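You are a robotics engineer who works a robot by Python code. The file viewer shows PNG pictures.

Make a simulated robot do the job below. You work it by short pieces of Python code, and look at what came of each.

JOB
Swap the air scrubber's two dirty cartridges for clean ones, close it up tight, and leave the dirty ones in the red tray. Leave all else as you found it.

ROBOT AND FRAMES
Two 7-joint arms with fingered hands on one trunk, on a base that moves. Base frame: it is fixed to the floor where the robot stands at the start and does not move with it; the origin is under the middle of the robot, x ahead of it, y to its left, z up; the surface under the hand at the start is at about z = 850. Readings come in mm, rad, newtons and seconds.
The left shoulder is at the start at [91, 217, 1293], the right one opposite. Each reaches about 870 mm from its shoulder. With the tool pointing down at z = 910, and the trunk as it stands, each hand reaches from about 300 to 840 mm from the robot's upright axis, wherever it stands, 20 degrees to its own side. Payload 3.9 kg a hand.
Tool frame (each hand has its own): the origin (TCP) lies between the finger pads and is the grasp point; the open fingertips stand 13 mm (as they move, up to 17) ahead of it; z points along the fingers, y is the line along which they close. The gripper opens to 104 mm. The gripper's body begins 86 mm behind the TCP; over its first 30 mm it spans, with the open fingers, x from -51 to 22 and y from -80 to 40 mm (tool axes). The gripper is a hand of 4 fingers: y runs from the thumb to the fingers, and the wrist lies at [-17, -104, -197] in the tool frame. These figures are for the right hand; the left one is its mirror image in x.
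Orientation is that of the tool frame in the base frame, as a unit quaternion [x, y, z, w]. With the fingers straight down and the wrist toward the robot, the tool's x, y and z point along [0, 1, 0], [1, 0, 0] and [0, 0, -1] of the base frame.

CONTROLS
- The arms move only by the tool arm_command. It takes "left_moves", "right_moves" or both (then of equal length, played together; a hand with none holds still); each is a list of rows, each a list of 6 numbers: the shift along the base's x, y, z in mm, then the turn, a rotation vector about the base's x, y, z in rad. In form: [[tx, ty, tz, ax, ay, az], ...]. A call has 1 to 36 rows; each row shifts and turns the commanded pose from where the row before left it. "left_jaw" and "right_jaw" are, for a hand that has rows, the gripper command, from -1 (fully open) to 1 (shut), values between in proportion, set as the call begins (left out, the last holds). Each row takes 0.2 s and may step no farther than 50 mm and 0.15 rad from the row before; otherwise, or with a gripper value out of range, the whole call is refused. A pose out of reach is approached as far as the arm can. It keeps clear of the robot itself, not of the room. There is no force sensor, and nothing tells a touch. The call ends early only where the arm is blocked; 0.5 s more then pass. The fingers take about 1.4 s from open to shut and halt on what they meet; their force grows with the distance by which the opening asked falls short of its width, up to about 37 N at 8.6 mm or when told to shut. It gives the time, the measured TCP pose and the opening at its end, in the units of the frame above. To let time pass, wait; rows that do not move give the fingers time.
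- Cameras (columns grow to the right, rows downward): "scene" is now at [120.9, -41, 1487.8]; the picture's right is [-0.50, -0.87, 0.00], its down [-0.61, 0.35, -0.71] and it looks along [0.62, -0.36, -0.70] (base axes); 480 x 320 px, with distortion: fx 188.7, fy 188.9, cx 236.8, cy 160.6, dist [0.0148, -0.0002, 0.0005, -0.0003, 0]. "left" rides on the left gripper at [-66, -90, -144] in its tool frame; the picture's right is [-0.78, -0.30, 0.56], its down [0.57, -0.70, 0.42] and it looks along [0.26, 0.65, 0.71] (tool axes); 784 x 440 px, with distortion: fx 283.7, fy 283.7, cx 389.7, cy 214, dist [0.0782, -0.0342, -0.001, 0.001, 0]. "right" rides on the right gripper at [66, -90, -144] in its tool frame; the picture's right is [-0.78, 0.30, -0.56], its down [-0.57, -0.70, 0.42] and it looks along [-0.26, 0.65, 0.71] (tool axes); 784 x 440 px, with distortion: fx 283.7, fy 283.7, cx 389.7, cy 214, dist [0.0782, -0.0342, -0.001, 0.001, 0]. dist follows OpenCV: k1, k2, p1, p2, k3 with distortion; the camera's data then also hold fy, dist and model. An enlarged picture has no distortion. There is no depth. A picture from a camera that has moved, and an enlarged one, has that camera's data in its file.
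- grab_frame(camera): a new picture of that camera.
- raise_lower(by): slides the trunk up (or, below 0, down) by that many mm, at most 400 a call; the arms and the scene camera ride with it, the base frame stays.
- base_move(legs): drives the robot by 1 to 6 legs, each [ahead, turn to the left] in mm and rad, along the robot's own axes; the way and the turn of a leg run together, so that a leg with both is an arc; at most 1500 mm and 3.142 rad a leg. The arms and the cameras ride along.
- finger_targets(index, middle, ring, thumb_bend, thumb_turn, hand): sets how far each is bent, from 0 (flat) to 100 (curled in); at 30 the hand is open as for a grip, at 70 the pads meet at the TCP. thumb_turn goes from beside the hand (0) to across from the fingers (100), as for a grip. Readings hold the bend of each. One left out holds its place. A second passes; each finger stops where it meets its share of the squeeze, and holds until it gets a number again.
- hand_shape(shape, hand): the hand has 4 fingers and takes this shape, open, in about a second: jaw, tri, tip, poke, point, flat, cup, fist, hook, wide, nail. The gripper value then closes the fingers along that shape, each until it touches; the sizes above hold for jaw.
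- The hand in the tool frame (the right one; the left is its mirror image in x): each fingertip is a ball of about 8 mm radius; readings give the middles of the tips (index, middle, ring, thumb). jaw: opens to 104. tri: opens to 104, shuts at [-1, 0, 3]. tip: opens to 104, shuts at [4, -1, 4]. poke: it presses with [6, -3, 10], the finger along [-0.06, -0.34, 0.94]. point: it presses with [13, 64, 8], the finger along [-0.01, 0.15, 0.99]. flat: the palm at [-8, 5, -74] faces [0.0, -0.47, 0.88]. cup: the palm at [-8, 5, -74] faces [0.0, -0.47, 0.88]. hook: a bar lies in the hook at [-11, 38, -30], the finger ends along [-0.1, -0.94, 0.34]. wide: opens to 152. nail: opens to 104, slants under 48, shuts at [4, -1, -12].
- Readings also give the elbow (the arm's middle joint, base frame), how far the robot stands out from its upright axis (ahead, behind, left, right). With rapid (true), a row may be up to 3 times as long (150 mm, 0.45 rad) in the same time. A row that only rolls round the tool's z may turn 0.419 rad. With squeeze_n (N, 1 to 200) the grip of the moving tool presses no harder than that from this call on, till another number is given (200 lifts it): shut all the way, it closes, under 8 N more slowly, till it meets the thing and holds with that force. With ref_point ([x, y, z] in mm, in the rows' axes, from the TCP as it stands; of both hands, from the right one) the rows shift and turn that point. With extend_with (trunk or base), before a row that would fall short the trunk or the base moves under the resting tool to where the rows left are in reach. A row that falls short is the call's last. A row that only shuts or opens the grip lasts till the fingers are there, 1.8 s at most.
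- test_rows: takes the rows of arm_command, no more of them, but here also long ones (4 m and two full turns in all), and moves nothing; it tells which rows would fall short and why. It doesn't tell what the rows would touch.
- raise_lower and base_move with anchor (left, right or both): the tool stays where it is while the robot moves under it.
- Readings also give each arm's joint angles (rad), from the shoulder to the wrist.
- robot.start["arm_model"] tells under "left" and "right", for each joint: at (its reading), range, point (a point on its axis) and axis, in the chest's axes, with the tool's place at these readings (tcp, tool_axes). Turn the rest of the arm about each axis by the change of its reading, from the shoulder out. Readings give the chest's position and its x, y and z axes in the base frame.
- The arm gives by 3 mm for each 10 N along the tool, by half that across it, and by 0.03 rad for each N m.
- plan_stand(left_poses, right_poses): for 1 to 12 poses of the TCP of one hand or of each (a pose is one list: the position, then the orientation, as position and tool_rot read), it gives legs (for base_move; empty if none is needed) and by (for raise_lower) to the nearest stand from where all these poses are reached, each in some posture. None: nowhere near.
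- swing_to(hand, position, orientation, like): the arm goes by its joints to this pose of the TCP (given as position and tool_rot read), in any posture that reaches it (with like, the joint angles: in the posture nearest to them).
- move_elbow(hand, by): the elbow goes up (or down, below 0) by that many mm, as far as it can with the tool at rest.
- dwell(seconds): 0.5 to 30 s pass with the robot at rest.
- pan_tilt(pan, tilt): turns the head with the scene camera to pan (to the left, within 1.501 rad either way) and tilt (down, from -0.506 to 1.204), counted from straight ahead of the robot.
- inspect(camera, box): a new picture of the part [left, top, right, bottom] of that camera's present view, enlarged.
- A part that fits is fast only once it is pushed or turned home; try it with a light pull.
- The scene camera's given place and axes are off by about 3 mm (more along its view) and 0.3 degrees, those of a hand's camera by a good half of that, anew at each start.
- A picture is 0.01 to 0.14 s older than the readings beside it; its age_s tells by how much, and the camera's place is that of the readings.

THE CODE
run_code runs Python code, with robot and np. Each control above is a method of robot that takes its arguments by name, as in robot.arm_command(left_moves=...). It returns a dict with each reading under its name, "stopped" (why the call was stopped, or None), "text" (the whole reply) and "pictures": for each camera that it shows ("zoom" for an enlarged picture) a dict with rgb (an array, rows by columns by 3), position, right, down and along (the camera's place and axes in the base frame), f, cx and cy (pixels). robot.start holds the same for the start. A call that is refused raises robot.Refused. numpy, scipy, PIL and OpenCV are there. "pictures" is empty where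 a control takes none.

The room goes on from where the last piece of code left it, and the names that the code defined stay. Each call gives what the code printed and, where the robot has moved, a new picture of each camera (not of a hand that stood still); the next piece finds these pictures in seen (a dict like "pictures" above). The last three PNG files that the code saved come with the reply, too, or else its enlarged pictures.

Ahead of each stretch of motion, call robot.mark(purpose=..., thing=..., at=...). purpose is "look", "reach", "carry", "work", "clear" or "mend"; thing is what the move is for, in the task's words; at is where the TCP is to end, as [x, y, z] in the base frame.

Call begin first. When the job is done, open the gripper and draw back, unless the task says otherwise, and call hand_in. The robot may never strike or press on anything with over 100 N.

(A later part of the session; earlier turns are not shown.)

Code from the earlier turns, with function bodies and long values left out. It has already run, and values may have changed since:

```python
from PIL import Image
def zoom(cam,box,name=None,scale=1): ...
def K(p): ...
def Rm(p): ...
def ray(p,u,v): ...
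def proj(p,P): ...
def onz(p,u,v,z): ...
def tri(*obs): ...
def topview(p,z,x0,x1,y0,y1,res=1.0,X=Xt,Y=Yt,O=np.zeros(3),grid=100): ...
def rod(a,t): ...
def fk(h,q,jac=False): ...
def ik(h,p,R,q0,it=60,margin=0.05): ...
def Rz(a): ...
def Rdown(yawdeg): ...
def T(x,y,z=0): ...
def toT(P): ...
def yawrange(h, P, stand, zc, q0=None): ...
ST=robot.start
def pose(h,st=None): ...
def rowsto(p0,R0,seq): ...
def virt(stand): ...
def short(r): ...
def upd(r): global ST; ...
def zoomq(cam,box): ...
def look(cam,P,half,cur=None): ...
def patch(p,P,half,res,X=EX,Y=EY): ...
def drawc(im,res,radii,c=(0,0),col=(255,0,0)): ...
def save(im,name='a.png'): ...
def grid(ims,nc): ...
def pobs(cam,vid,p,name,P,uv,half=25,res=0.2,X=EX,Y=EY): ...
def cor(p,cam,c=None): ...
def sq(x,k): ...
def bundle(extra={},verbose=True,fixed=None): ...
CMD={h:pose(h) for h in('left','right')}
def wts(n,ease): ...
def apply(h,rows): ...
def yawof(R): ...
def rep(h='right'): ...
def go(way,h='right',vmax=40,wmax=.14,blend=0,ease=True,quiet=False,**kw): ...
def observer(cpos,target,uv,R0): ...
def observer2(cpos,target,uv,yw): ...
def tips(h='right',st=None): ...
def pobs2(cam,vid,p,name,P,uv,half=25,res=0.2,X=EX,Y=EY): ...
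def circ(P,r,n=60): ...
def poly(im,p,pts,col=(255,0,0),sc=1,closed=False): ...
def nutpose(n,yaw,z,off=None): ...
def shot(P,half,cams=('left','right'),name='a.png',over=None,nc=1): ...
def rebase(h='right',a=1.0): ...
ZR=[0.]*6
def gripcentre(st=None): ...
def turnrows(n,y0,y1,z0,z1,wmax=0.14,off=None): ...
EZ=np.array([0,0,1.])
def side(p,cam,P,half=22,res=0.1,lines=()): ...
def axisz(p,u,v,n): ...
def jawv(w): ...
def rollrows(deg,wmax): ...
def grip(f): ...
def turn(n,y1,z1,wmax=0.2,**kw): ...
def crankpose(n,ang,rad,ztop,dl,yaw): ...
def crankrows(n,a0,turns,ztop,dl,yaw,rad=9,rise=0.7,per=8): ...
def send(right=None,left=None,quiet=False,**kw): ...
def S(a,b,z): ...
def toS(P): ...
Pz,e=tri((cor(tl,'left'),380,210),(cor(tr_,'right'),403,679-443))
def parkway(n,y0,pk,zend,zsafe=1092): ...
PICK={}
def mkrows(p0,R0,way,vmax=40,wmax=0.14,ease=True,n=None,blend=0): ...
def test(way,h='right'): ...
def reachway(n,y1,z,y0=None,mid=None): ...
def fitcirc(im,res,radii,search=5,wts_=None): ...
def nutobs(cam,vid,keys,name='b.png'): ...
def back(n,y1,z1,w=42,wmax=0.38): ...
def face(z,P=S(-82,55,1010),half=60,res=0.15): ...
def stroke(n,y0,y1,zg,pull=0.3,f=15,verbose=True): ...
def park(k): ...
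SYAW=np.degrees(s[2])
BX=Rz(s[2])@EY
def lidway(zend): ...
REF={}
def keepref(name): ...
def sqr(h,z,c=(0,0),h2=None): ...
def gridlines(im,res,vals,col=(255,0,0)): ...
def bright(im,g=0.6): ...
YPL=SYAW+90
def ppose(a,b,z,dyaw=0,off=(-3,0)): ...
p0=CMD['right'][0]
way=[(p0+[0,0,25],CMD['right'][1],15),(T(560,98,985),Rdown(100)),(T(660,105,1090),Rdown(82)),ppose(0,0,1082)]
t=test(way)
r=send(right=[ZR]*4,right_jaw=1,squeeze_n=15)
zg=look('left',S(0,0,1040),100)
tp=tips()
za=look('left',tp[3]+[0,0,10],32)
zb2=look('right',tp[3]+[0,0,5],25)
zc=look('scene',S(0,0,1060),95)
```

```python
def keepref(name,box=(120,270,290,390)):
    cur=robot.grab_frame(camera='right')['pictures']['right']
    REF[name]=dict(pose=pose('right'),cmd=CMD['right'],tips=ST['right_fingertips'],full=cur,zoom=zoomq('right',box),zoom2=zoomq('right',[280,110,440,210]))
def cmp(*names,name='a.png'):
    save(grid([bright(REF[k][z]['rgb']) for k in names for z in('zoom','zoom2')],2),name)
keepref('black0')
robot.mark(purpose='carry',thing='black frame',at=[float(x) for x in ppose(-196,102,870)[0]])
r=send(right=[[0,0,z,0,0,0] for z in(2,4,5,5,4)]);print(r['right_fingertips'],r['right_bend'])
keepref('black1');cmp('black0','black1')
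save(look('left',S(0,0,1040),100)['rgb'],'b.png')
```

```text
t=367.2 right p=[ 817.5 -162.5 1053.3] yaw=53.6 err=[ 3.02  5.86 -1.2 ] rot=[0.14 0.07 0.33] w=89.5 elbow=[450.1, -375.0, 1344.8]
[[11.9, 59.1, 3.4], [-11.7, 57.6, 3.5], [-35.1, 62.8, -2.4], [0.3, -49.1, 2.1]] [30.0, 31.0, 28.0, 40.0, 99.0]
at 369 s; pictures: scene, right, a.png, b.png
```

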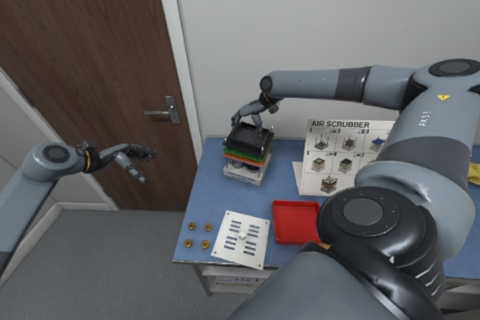

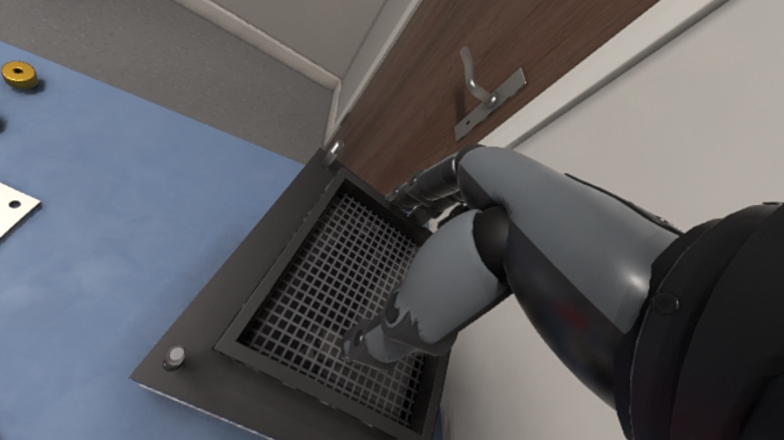

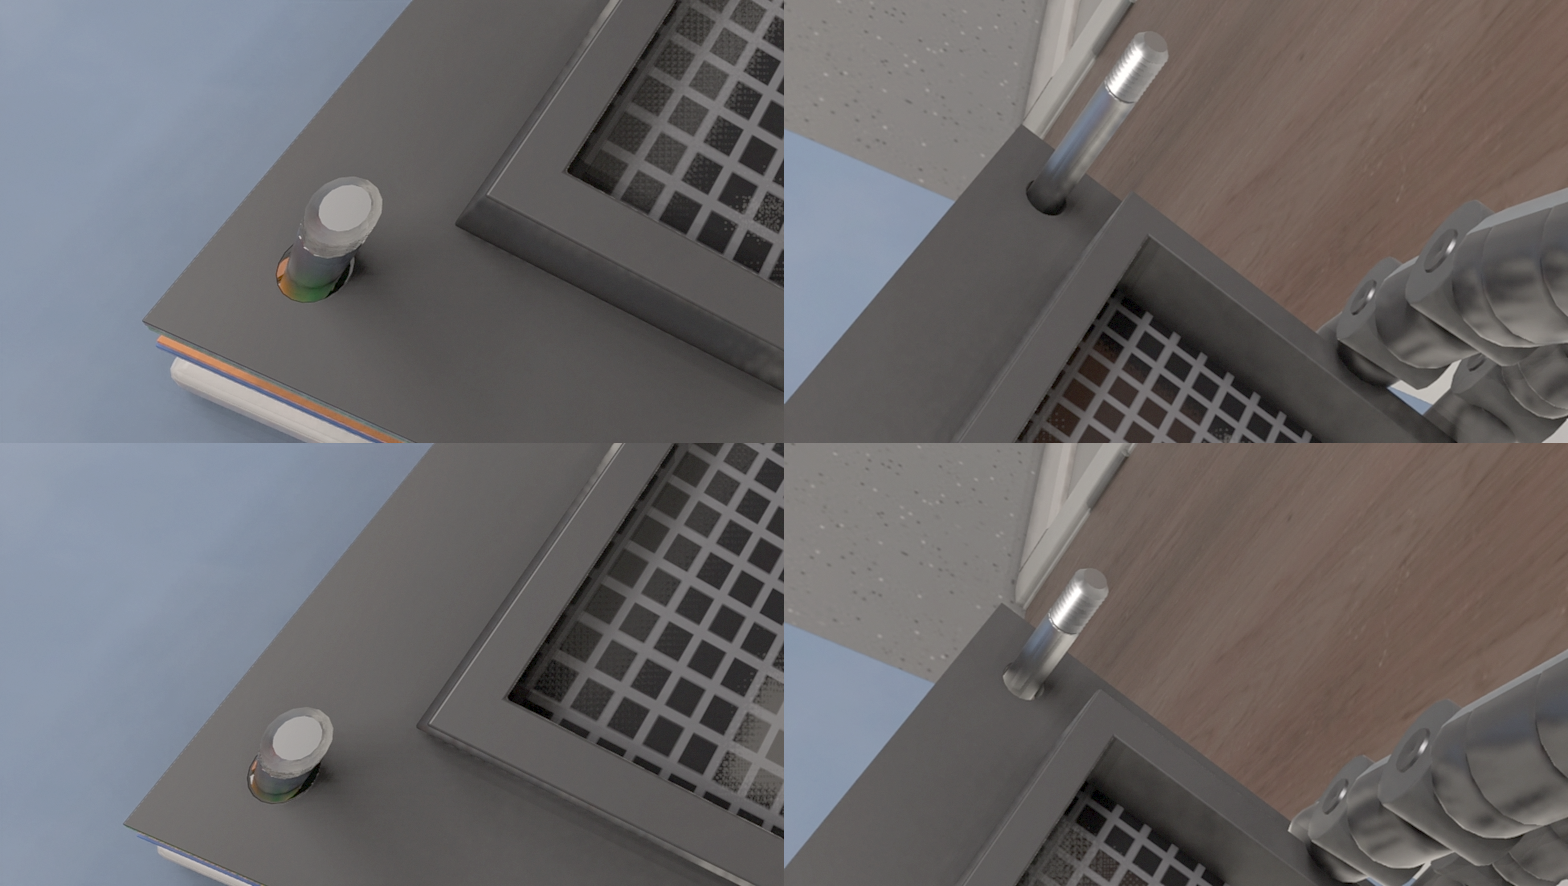

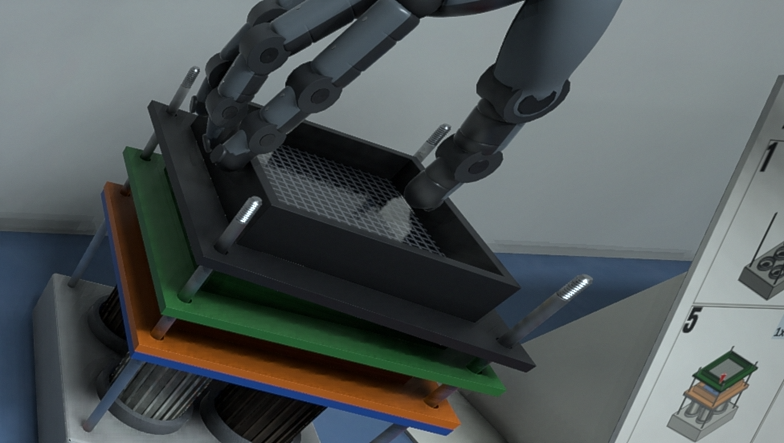

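```python
robot.mark(purpose='mend',thing='black frame',at=[float(x) for x in ppose(0,0,1036)[0]])
r=send(right=[[0,0,z,0,0,0] for z in(-4,-6,-5,-3)]);print(r['right_fingertips'],r['right_bend']);print([toS(t) for t in tips()])
save(look('left',S(0,0,1000),130)['rgb'],'b.png')
```

```text
t=370.2 right p=[ 821.7 -158.4 1042.4] yaw=53.5 err=[7.22 9.96 5.9 ] rot=[ 0.94 -0.8   0.22] w=88.3 elbow=[453.8, -375.6, 1339.6]
[[12.0, 56.0, 4.2], [-11.1, 55.0, 3.6], [-35.1, 62.8, -2.4], [-0.4, -44.7, 2.7]] [31.0, 33.0, 28.0, 39.0, 99.0]
[array([ -15.37,   68.34, 1039.39]), array([   7.73,   67.41, 1040.  ]), array([  31.69,   75.17, 1046.2 ]), array([  -2.58,  -32.32, 1038.74])]
at 370 s; pictures: scene, right, b.png
```

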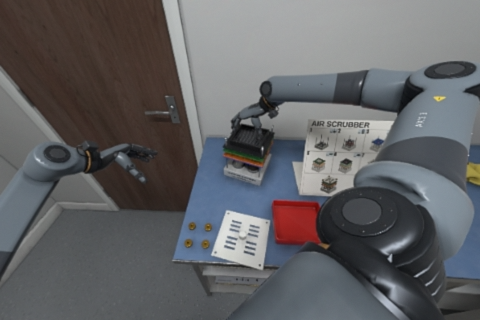

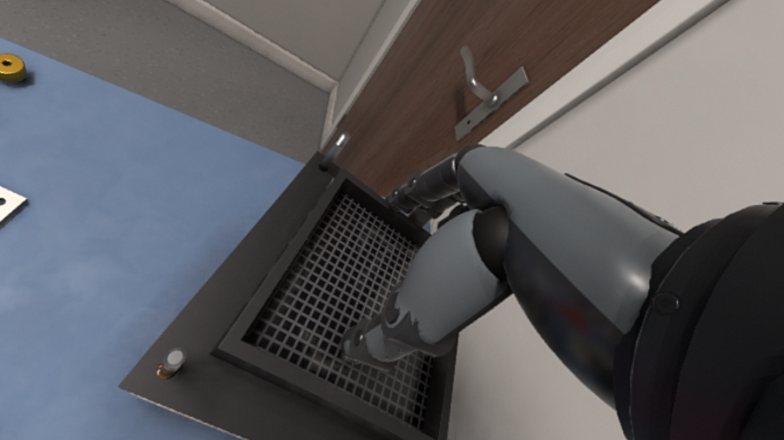

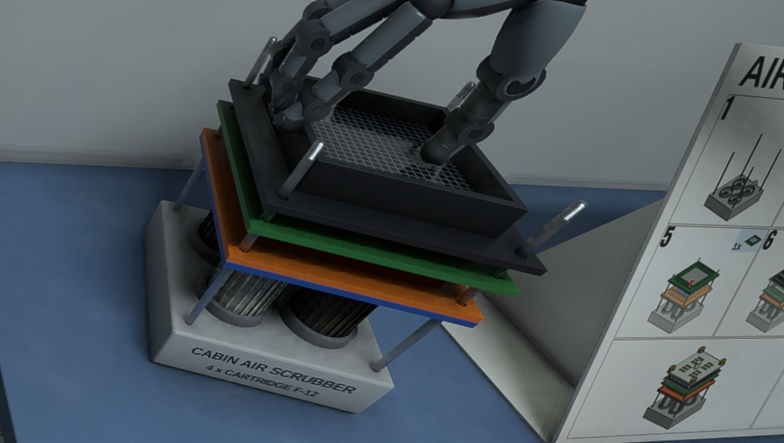

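```python
r=upd(robot.finger_targets(index=20,middle=20,ring=20,thumb_bend=47,hand='right'));rep();print(r['right_fingertips'],r['right_bend']);print([toS(t) for t in tips()])
z3=look('left',S(0,0,1000),130);im=z3['rgb'].copy()
for pts in(sqr(82,1018.5),sqr(85,893),sqr(61,1043)): poly(im,cor(z3,'left'),pts)
save(im,'b.png')
```

```text
t=373.7 right p=[ 814.9 -166.8 1040.2] yaw=53.4 err=[0.42 1.56 3.7 ] rot=[-0.25 -0.04  0.08] w=97.8 elbow=[452.5, -376.6, 1341.8]
[[13.3, 71.7, -4.4], [-11.0, 74.0, 0.4], [-36.3, 73.3, -4.9], [1.5, -40.4, 2.2]] [21.0, 22.0, 20.0, 40.0, 99.0]
[array([ -17.  ,   73.2 , 1044.33]), array([   7.31,   75.52, 1039.6 ]), array([  32.59,   74.87, 1044.98]), array([  -5.03,  -38.9 , 1038.12])]
at 374 s; pictures: scene, right, b.png
```

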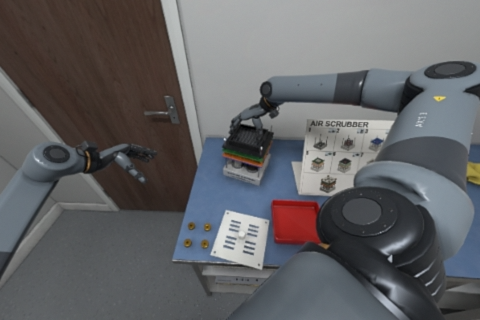

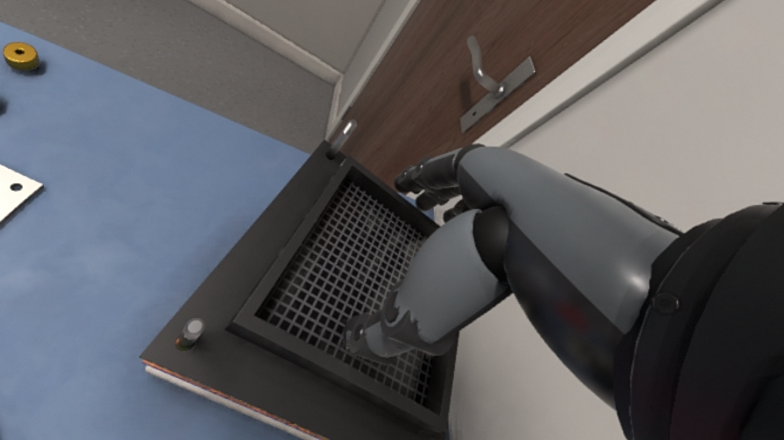

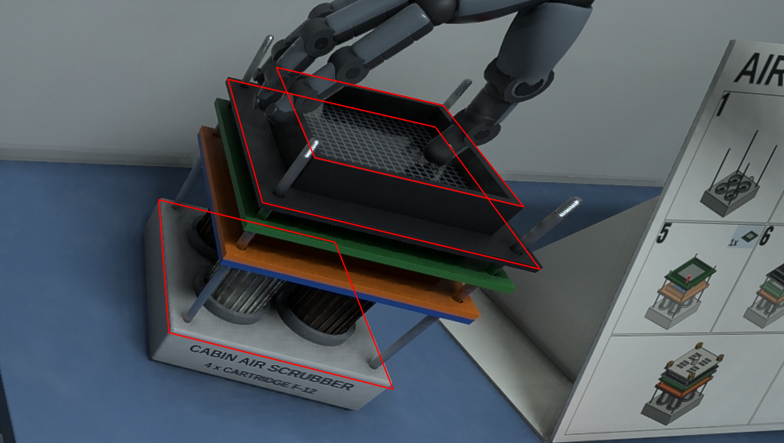

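```python
def widev(w): return float(1-2*w/152)
robot.mark(purpose='mend',thing='black frame',at=[float(x) for x in ppose(0,0,1043)[0]])
r=send(right=[[0,0,10,0,0,0],[0,0,12,0,0,0]]);rebase(a=0.5)
r=send(right=[ZR],right_jaw=widev(56),squeeze_n=200);print(r['right_fingertips'],r['right_bend'])
r=go([ppose(0,0,1043.5)],vmax=7);print([toS(t) for t in tips()])
zc=look('scene',S(0,0,1060),95)
save(bright(patch(cor(zc,'scene'),S(0,0,1060),95,0.25,X=EZ,Y=BX)),'b.png')
save(bright(look('left',S(0,0,1045),75)['rgb']))
```

```text
t=374.6 right p=[ 813.9 -167.6 1057.6] yaw=53.5 err=[-0.58  0.76 -0.9 ] rot=[-0.07 -0.22  0.22] w=99.1 elbow=[448.7, -379.9, 1345.4]
t=376.5 right p=[ 814.7 -167.  1057.5] yaw=53.5 err=[ 0.51  0.98 -0.55] rot=[-0.04 -0.11  0.11] w=53.8 elbow=[448.7, -379.9, 1345.4]
[[9.8, 34.1, 4.1], [-11.4, 35.2, 4.3], [-32.9, 35.6, -0.2], [0.8, -35.7, 2.7]] [50.0, 49.0, 48.0, 49.0, 100.0]
t=377.6 right p=[ 815.3 -168.9 1042.9] yaw=53.5 err=[ 0.82 -0.54 -0.6 ] rot=[-0.07 -0.22  0.22] w=55.6 elbow=[447.1, -373.1, 1345.7]
[array([ -12.04,   34.93, 1038.31]), array([   9.26,   35.31, 1038.69]), array([  30.74,   35.79, 1043.27]), array([  -1.76,  -37.13, 1039.25])]
at 378 s; pictures: scene, right, b.png, a.png
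```

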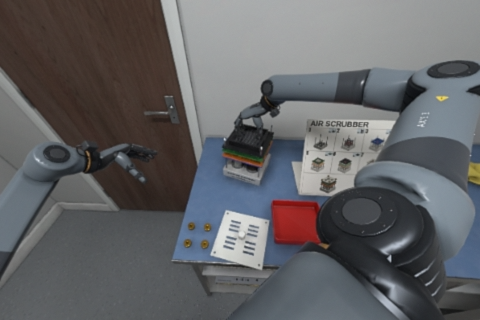

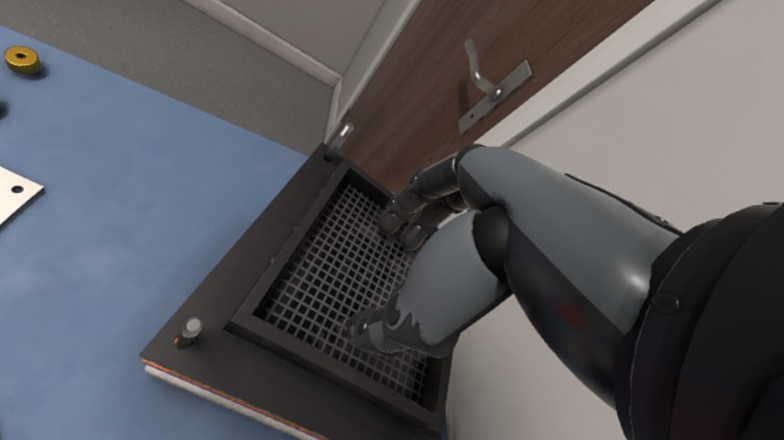

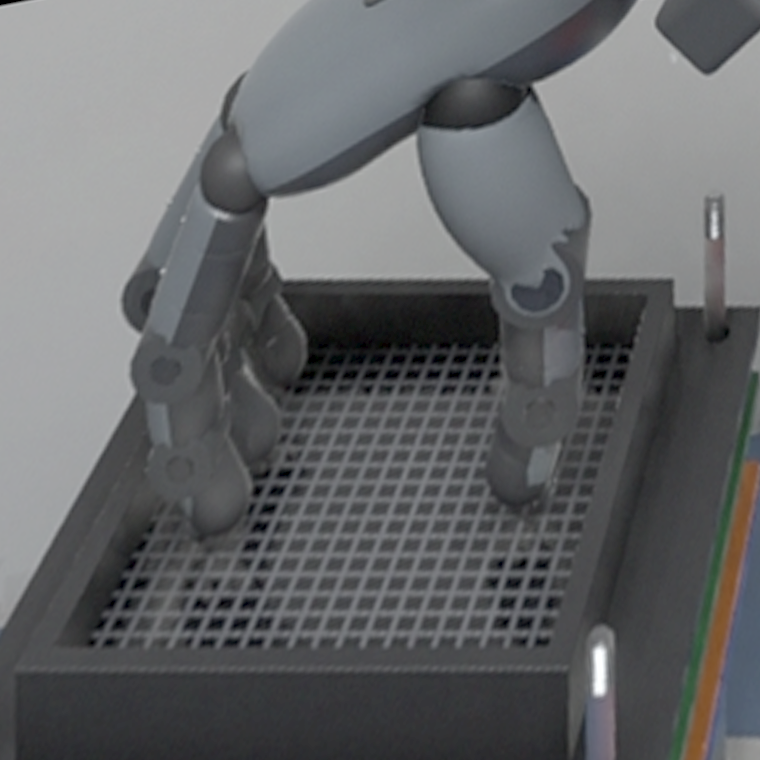

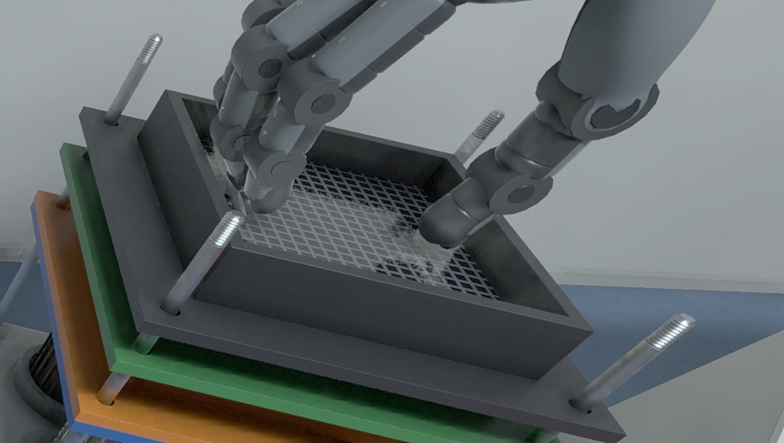

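```python
rebase(a=0.3)
r=send(right=[ZR],right_jaw=widev(86));print(r['right_fingertips'],r['right_bend']);print([toS(t) for t in tips()])
zc=look('scene',S(0,0,1060),95)
save(bright(patch(cor(zc,'scene'),S(0,0,1060),95,0.25,X=EZ,Y=BX)),'b.png')
tp=tips()
save(grid([bright(look('left',tp[3],22)['rgb']),bright(look('right',tp[3],22)['rgb'])],1))
```

```text
t=378.9 right p=[ 814.7 -170.7 1044.8] yaw=53.4 err=[-0.02 -2.17  1.48] rot=[ 0.06 -0.19  0.01] w=84.6 elbow=[447.1, -373.1, 1345.7]
[[11.6, 49.0, 4.9], [-11.1, 47.2, 4.2], [-34.2, 49.4, 1.4], [0.1, -46.1, 4.4]] [38.0, 39.0, 37.0, 38.0, 99.0]
[array([ -13.08,   47.26, 1040.02]), array([   9.62,   45.49, 1040.78]), array([  32.71,   47.71, 1043.66]), array([  -1.45,  -47.83, 1040.25])]
at 379 s; pictures: scene, right, b.png, a.png
```

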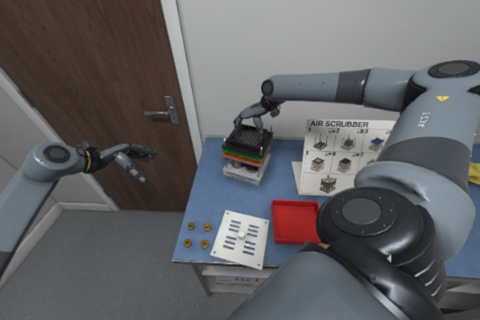

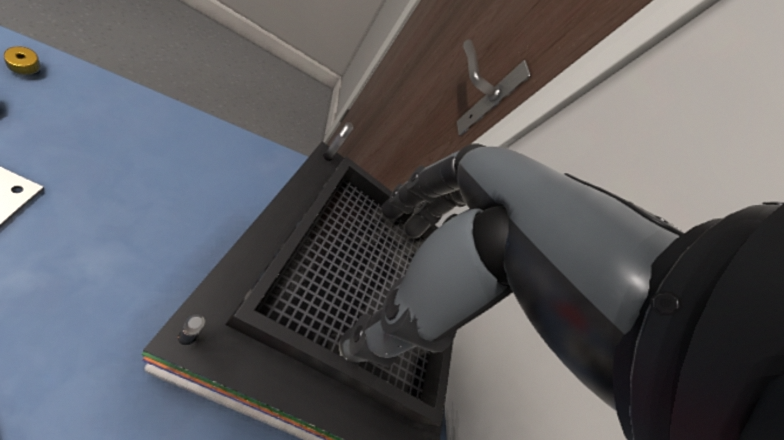

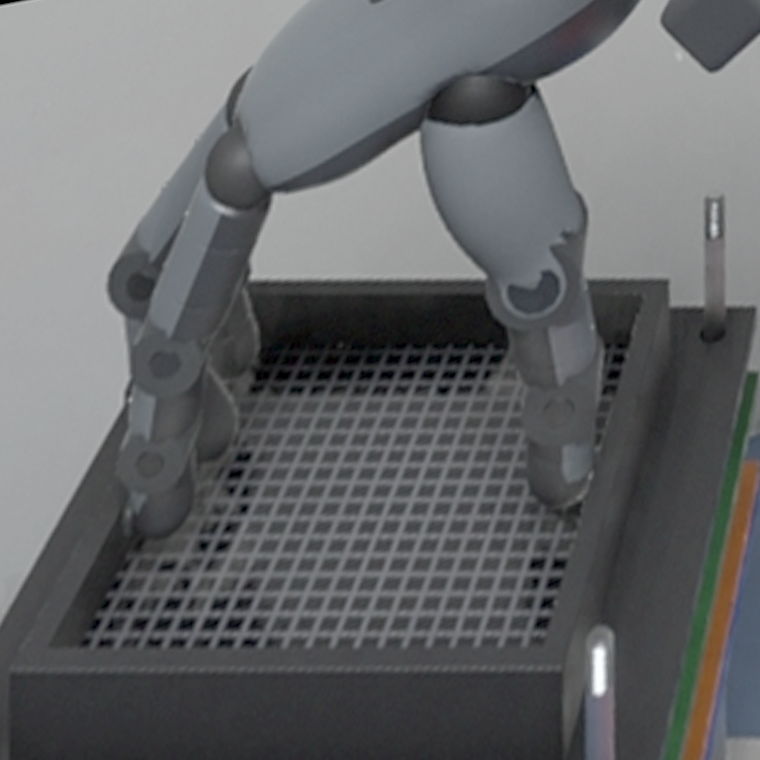

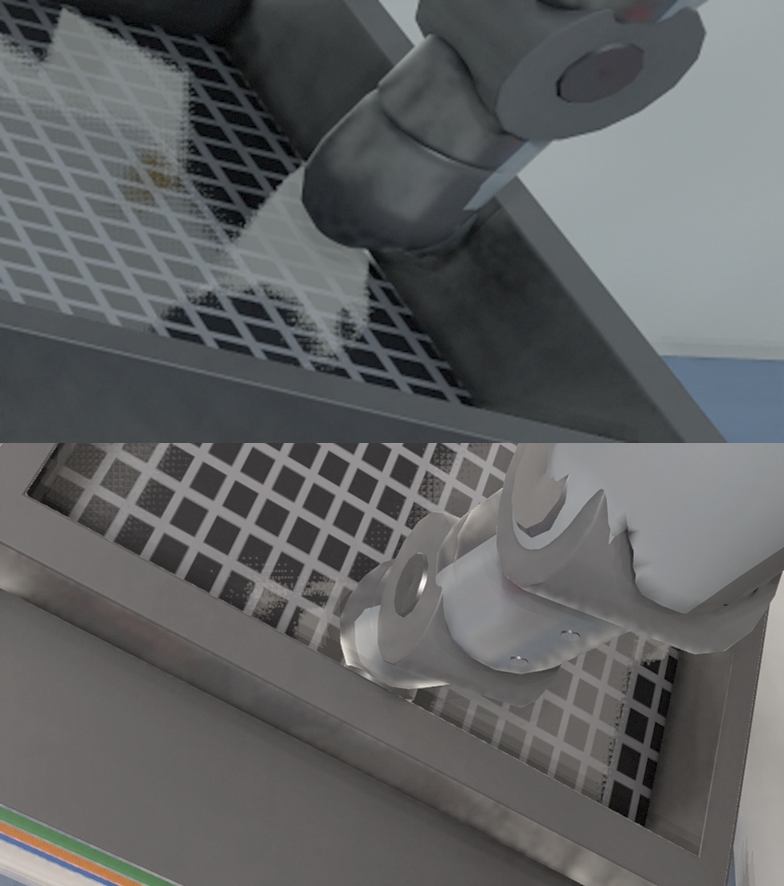

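```python
keepref('black0')
robot.mark(purpose='carry',thing='black frame',at=[float(x) for x in ppose(-196,102,878)[0]])
d_=-1.5*BX
r=send(right=[[float(d_[0]),float(d_[1]),1,0,0,0]]+[[0,0,z,0,0,0] for z in(4,5,5)]);print(r['right_fingertips'],r['right_bend'])
keepref('black1');cmp('black0','black1')
zf=look('left',S(-40,0,1030),100);save(gridlines(bright(patch(cor(zf,'left'),S(-82,0,1030),95,0.25,X=EZ,Y=BX)),0.25,[0]),'b.png')
```

```text
t=380.2 right p=[ 812.6 -171.8 1058.6] yaw=53.5 err=[-1.23 -2.07  0.28] rot=[ 0.09 -0.08  0.16] w=43.4 elbow=[444.3, -380.7, 1350.5]
[[10.1, 29.9, 4.8], [-10.0, 39.7, 4.3], [-34.3, 51.1, 1.7], [0.6, -28.7, 5.5]] [52.0, 45.0, 37.0, 43.0, 100.0]
at 380 s; pictures: scene, right, a.png, b.png
```

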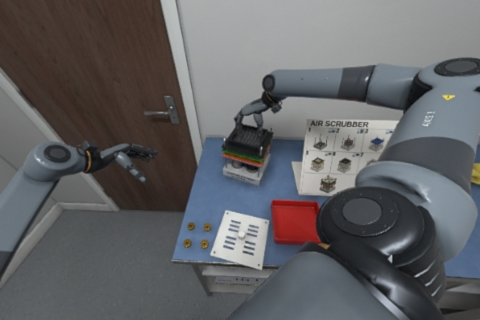

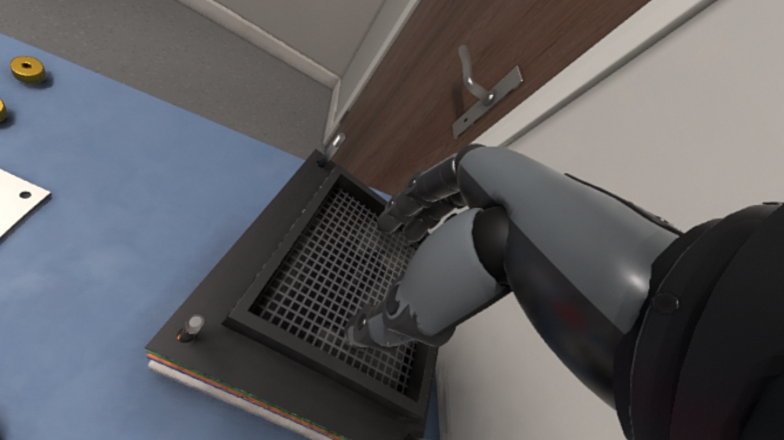

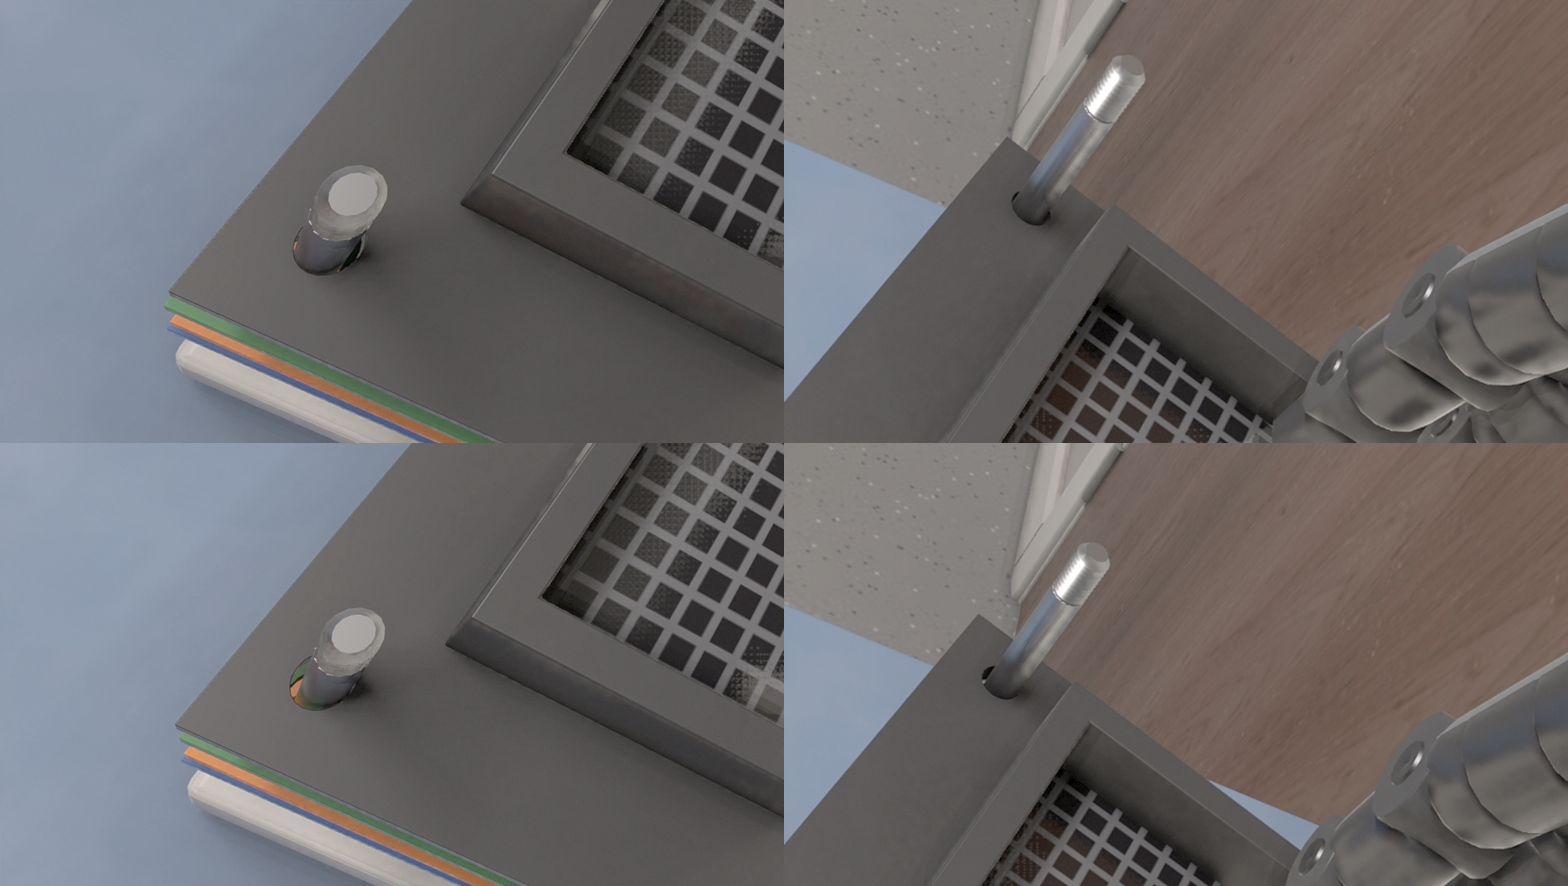

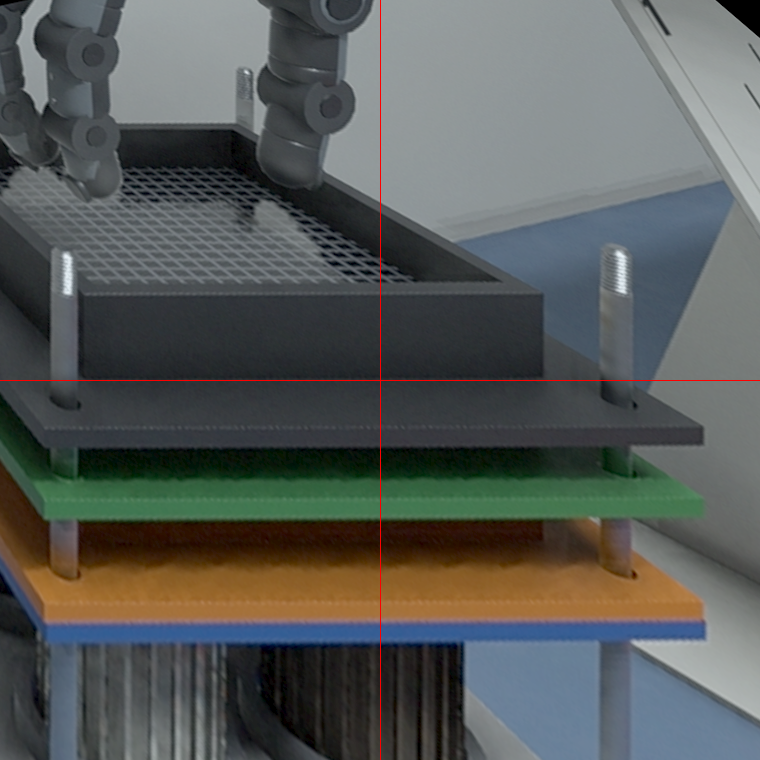

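```python
r=upd(robot.dwell(seconds=0.5));print(r['text'])
```

```text
time_s: 380.8
left_position: [720.5, 196.8, 1055.8]
left_tool_rot: [0.691, 0.624, -0.291, 0.221]
left_gripper_width: 103.8
left_shape: jaw
left_bend: [30.0, 30.0, 30.0, 30.0, 98.0]
left_fingertips: [[-12.3, 58.8, 3.1], [11.6, 59.3, 4.0], [35.7, 60.0, 0.2], [0.1, -60.0, 0.9]]
left_joint angles: [0.93, 0.449, -0.646, 1.089, -1.593, 1.038, -3.016]
left_elbow: [312.5, 425.1, 1144.5]
right_position: [813.7, -170.4, 1059.1]
right_tool_rot: [0.313, 0.95, 0.0, 0.0]
right_gripper_width: 87.9
right_shape: wide
right_bend: [37.0, 37.0, 37.0, 36.0, 98.0]
right_fingertips: [[10.6, 49.4, 4.4], [-11.7, 50.8, 4.2], [-34.3, 51.1, 1.7], [0.2, -51.5, 3.4]]
right_joint angles: [1.025, 1.785, -1.211, 1.745, 2.087, -0.73, -0.49]
right_elbow: [443.5, -377.6, 1348.1]
trunk travel left (down, up): [-722.0, 218.0]
robot x, y, heading: [123.7, 23.0, 0.408]
stands out: [707.0, 235.0, 370.0, 565.0]
chest position: [121.0, 24.7, 1271.9]
chest axes: [[0.918, 0.3965, 0.0001], [-0.3965, 0.918, 0.0002], [0.0, -0.0003, 1.0]]
head pan, tilt: [-0.66, 0.78]
at 381 s; pictures: scene, right
```

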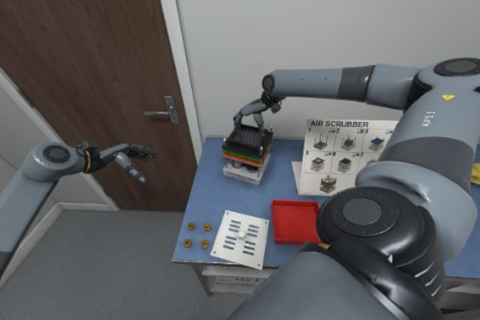

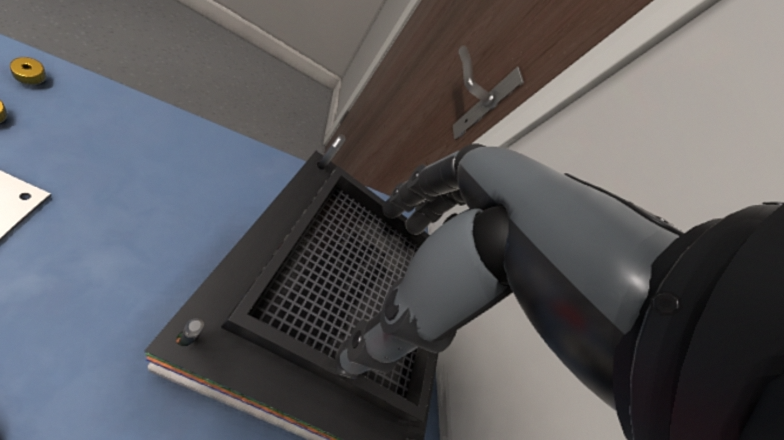

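```python
robot.mark(purpose='mend',thing='black frame',at=[float(x) for x in ppose(0,0,1043)[0]])
rebase(a=0.5)
r=send(right=[ZR],right_jaw=widev(62),quiet=True)
r=go([ppose(0,-0.5,1043.0)],vmax=7);print([toS(t) for t in tips()])
r=upd(robot.finger_targets(index=34,middle=34,ring=34,thumb_bend=30,hand='right'));rep();print(r['right_fingertips'],r['right_bend'])
keepref('black0')
zc=look('scene',S(0,0,1060),95)
save(bright(patch(cor(zc,'scene'),S(0,0,1060),95,0.25,X=EZ,Y=BX)),'b.png')
```

```text
t=383.1 right p=[ 815.4 -171.  1042.2] yaw=53.0 err=[ 1.22 -2.23 -0.8 ] rot=[-0.14 -0.07 -0.29] w=62.2 elbow=[447.8, -375.8, 1345.2]
[array([ -10.58,   36.78, 1038.23]), array([   9.62,   37.18, 1038.28]), array([  32.61,   37.37, 1041.63]), array([  -0.58,  -41.97, 1038.95])]
t=384.4 right p=[ 814.2 -171.3 1042. ] yaw=52.3 err=[ 0.02 -2.53 -1.  ] rot=[ 0.29 -0.22 -1.01] w=81.8 elbow=[445.8, -378.2, 1346.5]
[[10.9, 51.6, 5.0], [-11.3, 48.5, 5.7], [-34.1, 52.9, 0.5], [-1.8, -45.5, 5.0]] [35.0, 38.0, 36.0, 33.0, 100.0]
at 384 s; pictures: scene, right, b.png
```

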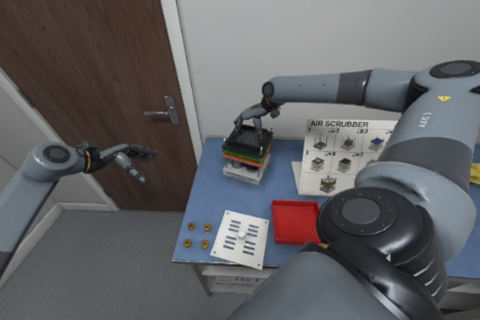

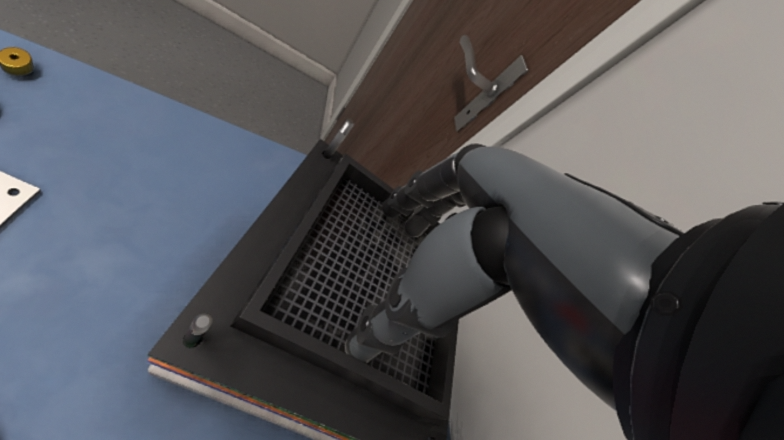

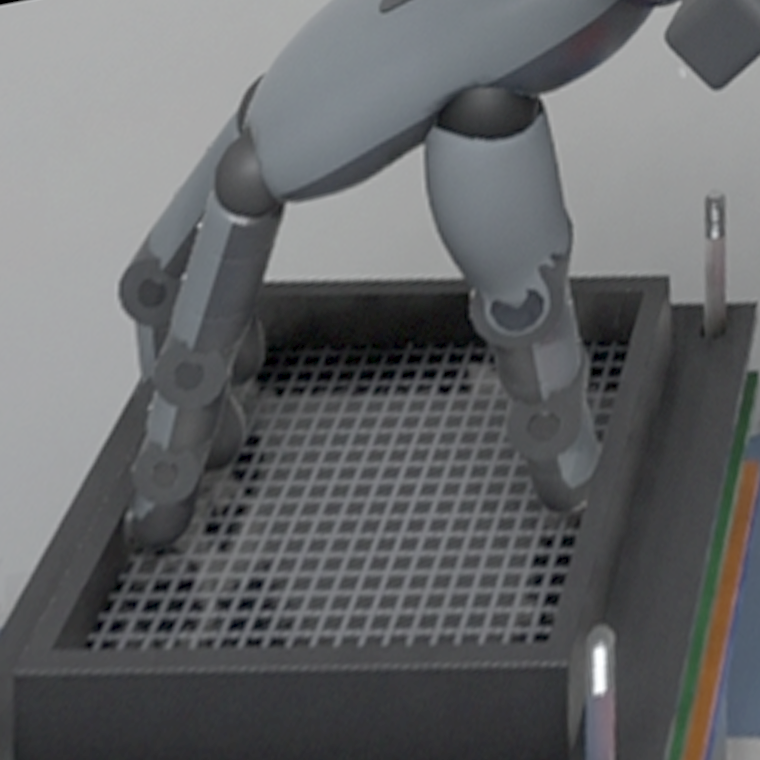

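```python
robot.mark(purpose='carry',thing='black frame',at=[float(x) for x in ppose(-196,102,878)[0]])
d_=-2.0*BX
r=send(right=[[float(d_[0]),float(d_[1]),1,0,0,0]]+[[0,0,z,0,0,0] for z in(4,5,5)]);print(r['right_fingertips'],r['right_bend'])
keepref('black1');cmp('black0','black1')
zf=look('left',S(-40,0,1030),100);save(gridlines(bright(patch(cor(zf,'left'),S(-82,0,1030),95,0.25,X=EZ,Y=BX)),0.25,[0]),'b.png')
```

```text
t=385.7 right p=[ 816.5 -167.4 1059. ] yaw=52.9 err=[3.52 2.97 1.  ] rot=[ 0.33 -0.47 -0.39] w=83.0 elbow=[445.4, -378.7, 1346.5]
[[11.0, 50.4, 4.8], [-10.7, 52.3, 4.6], [-34.3, 56.2, -0.5], [-2.4, -46.9, 4.4]] [37.0, 36.0, 33.0, 34.0, 100.0]
at 386 s; pictures: scene, right, a.png, b.png
```

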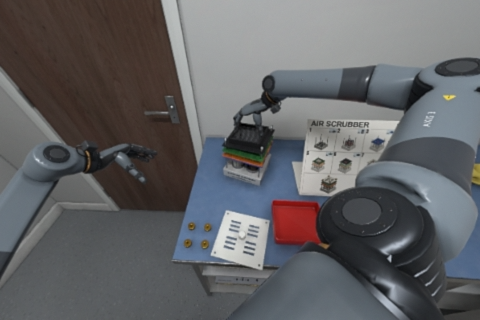

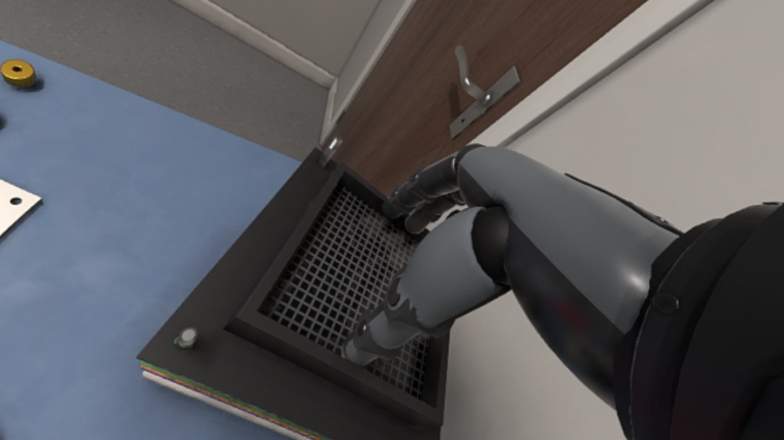

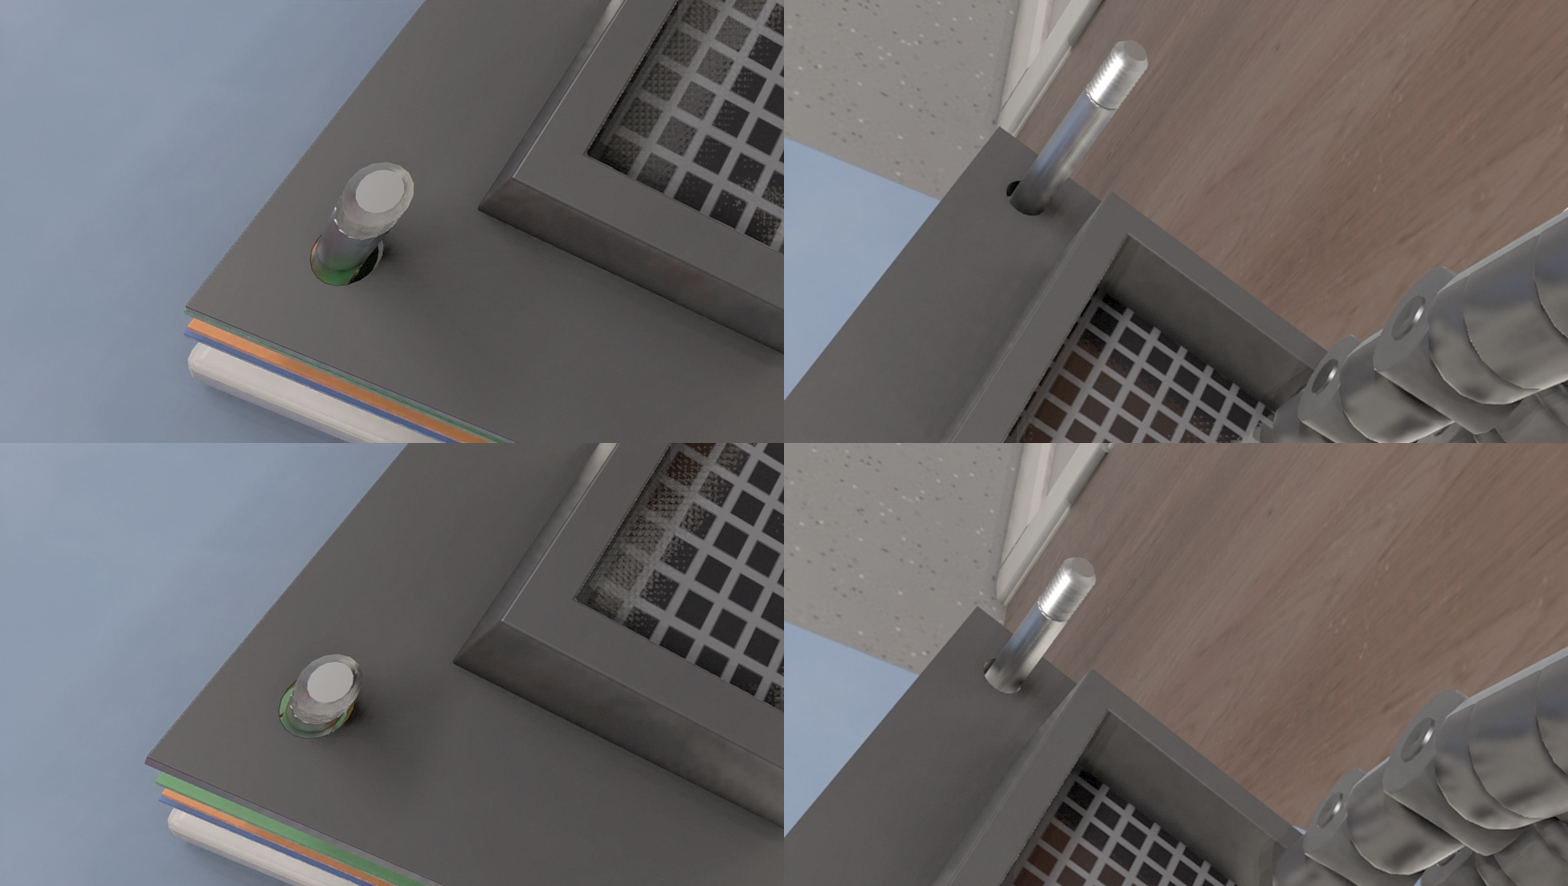

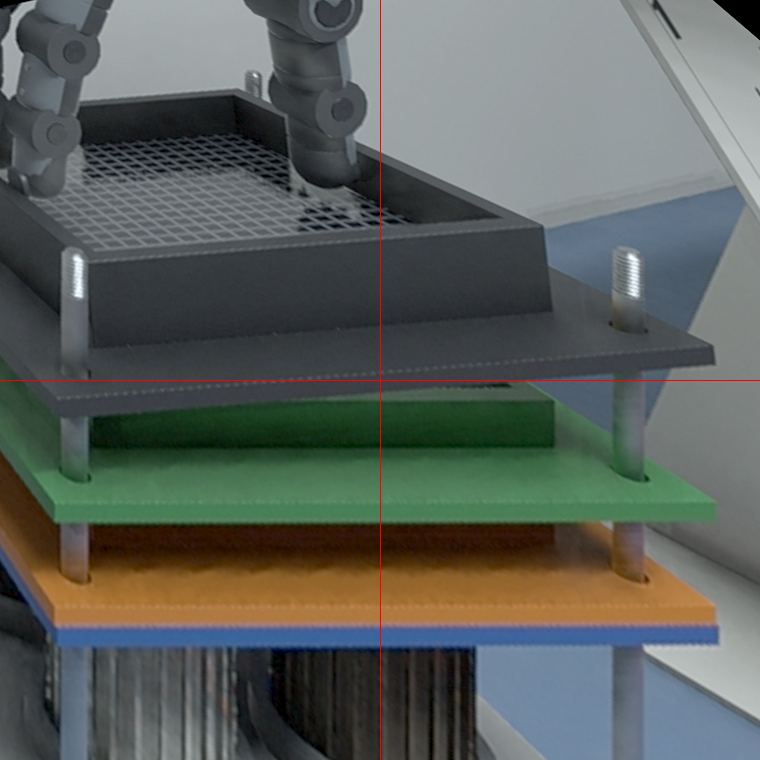

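```python
robot.mark(purpose='mend',thing='black frame',at=[float(x) for x in ppose(0,0,1043)[0]])
d_=2.0*BX
r=send(right=[[float(d_[0]),float(d_[1]),-4,0,0,0]]+[[0,0,z,0,0,0] for z in(-5,-4,-2)])
r=upd(robot.finger_targets(index=46,middle=46,ring=46,thumb_bend=46,hand='right'));rep();print(r['right_fingertips'],r['right_bend'])
zf=look('left',S(-40,0,1030),100);save(gridlines(bright(patch(cor(zf,'left'),S(-82,0,1030),95,0.25,X=EZ,Y=BX)),0.25,[0]),'b.png')
# scrubber against the fixed background, in the scene camera
a_=zoomq('scene',[190,125,300,198]);save(a_['rgb'])
im=a_['rgb'].copy();im=np.array(Image.fromarray(im).resize((960,640),Image.LANCZOS))
for pts in(sqr(85,851),sqr(85,893),sqr(82,1018.5)): poly(im,cor(a_,'scene'),pts,sc=2)
poly(im,cor(a_,'scene'),np.array([Pz+T(180,0),Pz,Pz+T(0,-60)]),sc=2)
save(im)
```

```text
t=387.0 right p=[ 817.5 -163.4 1051.7] yaw=52.9 err=[3.32 5.37 8.7 ] rot=[ 0.87 -1.38 -0.39] w=96.2 elbow=[448.1, -377.7, 1345.6]
t=387.9 right p=[ 818.  -163.  1051.5] yaw=53.2 err=[3.82 5.77 8.5 ] rot=[ 1.27 -1.63 -0.14] w=75.0 elbow=[448.1, -377.7, 1345.6]
[[12.9, 50.4, 4.2], [-10.5, 52.9, 5.2], [-32.5, 38.9, 1.2], [1.0, -38.1, 4.0]] [34.0, 35.0, 46.0, 41.0, 99.0]
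at 388 s; pictures: scene, right, b.png, a.png
```

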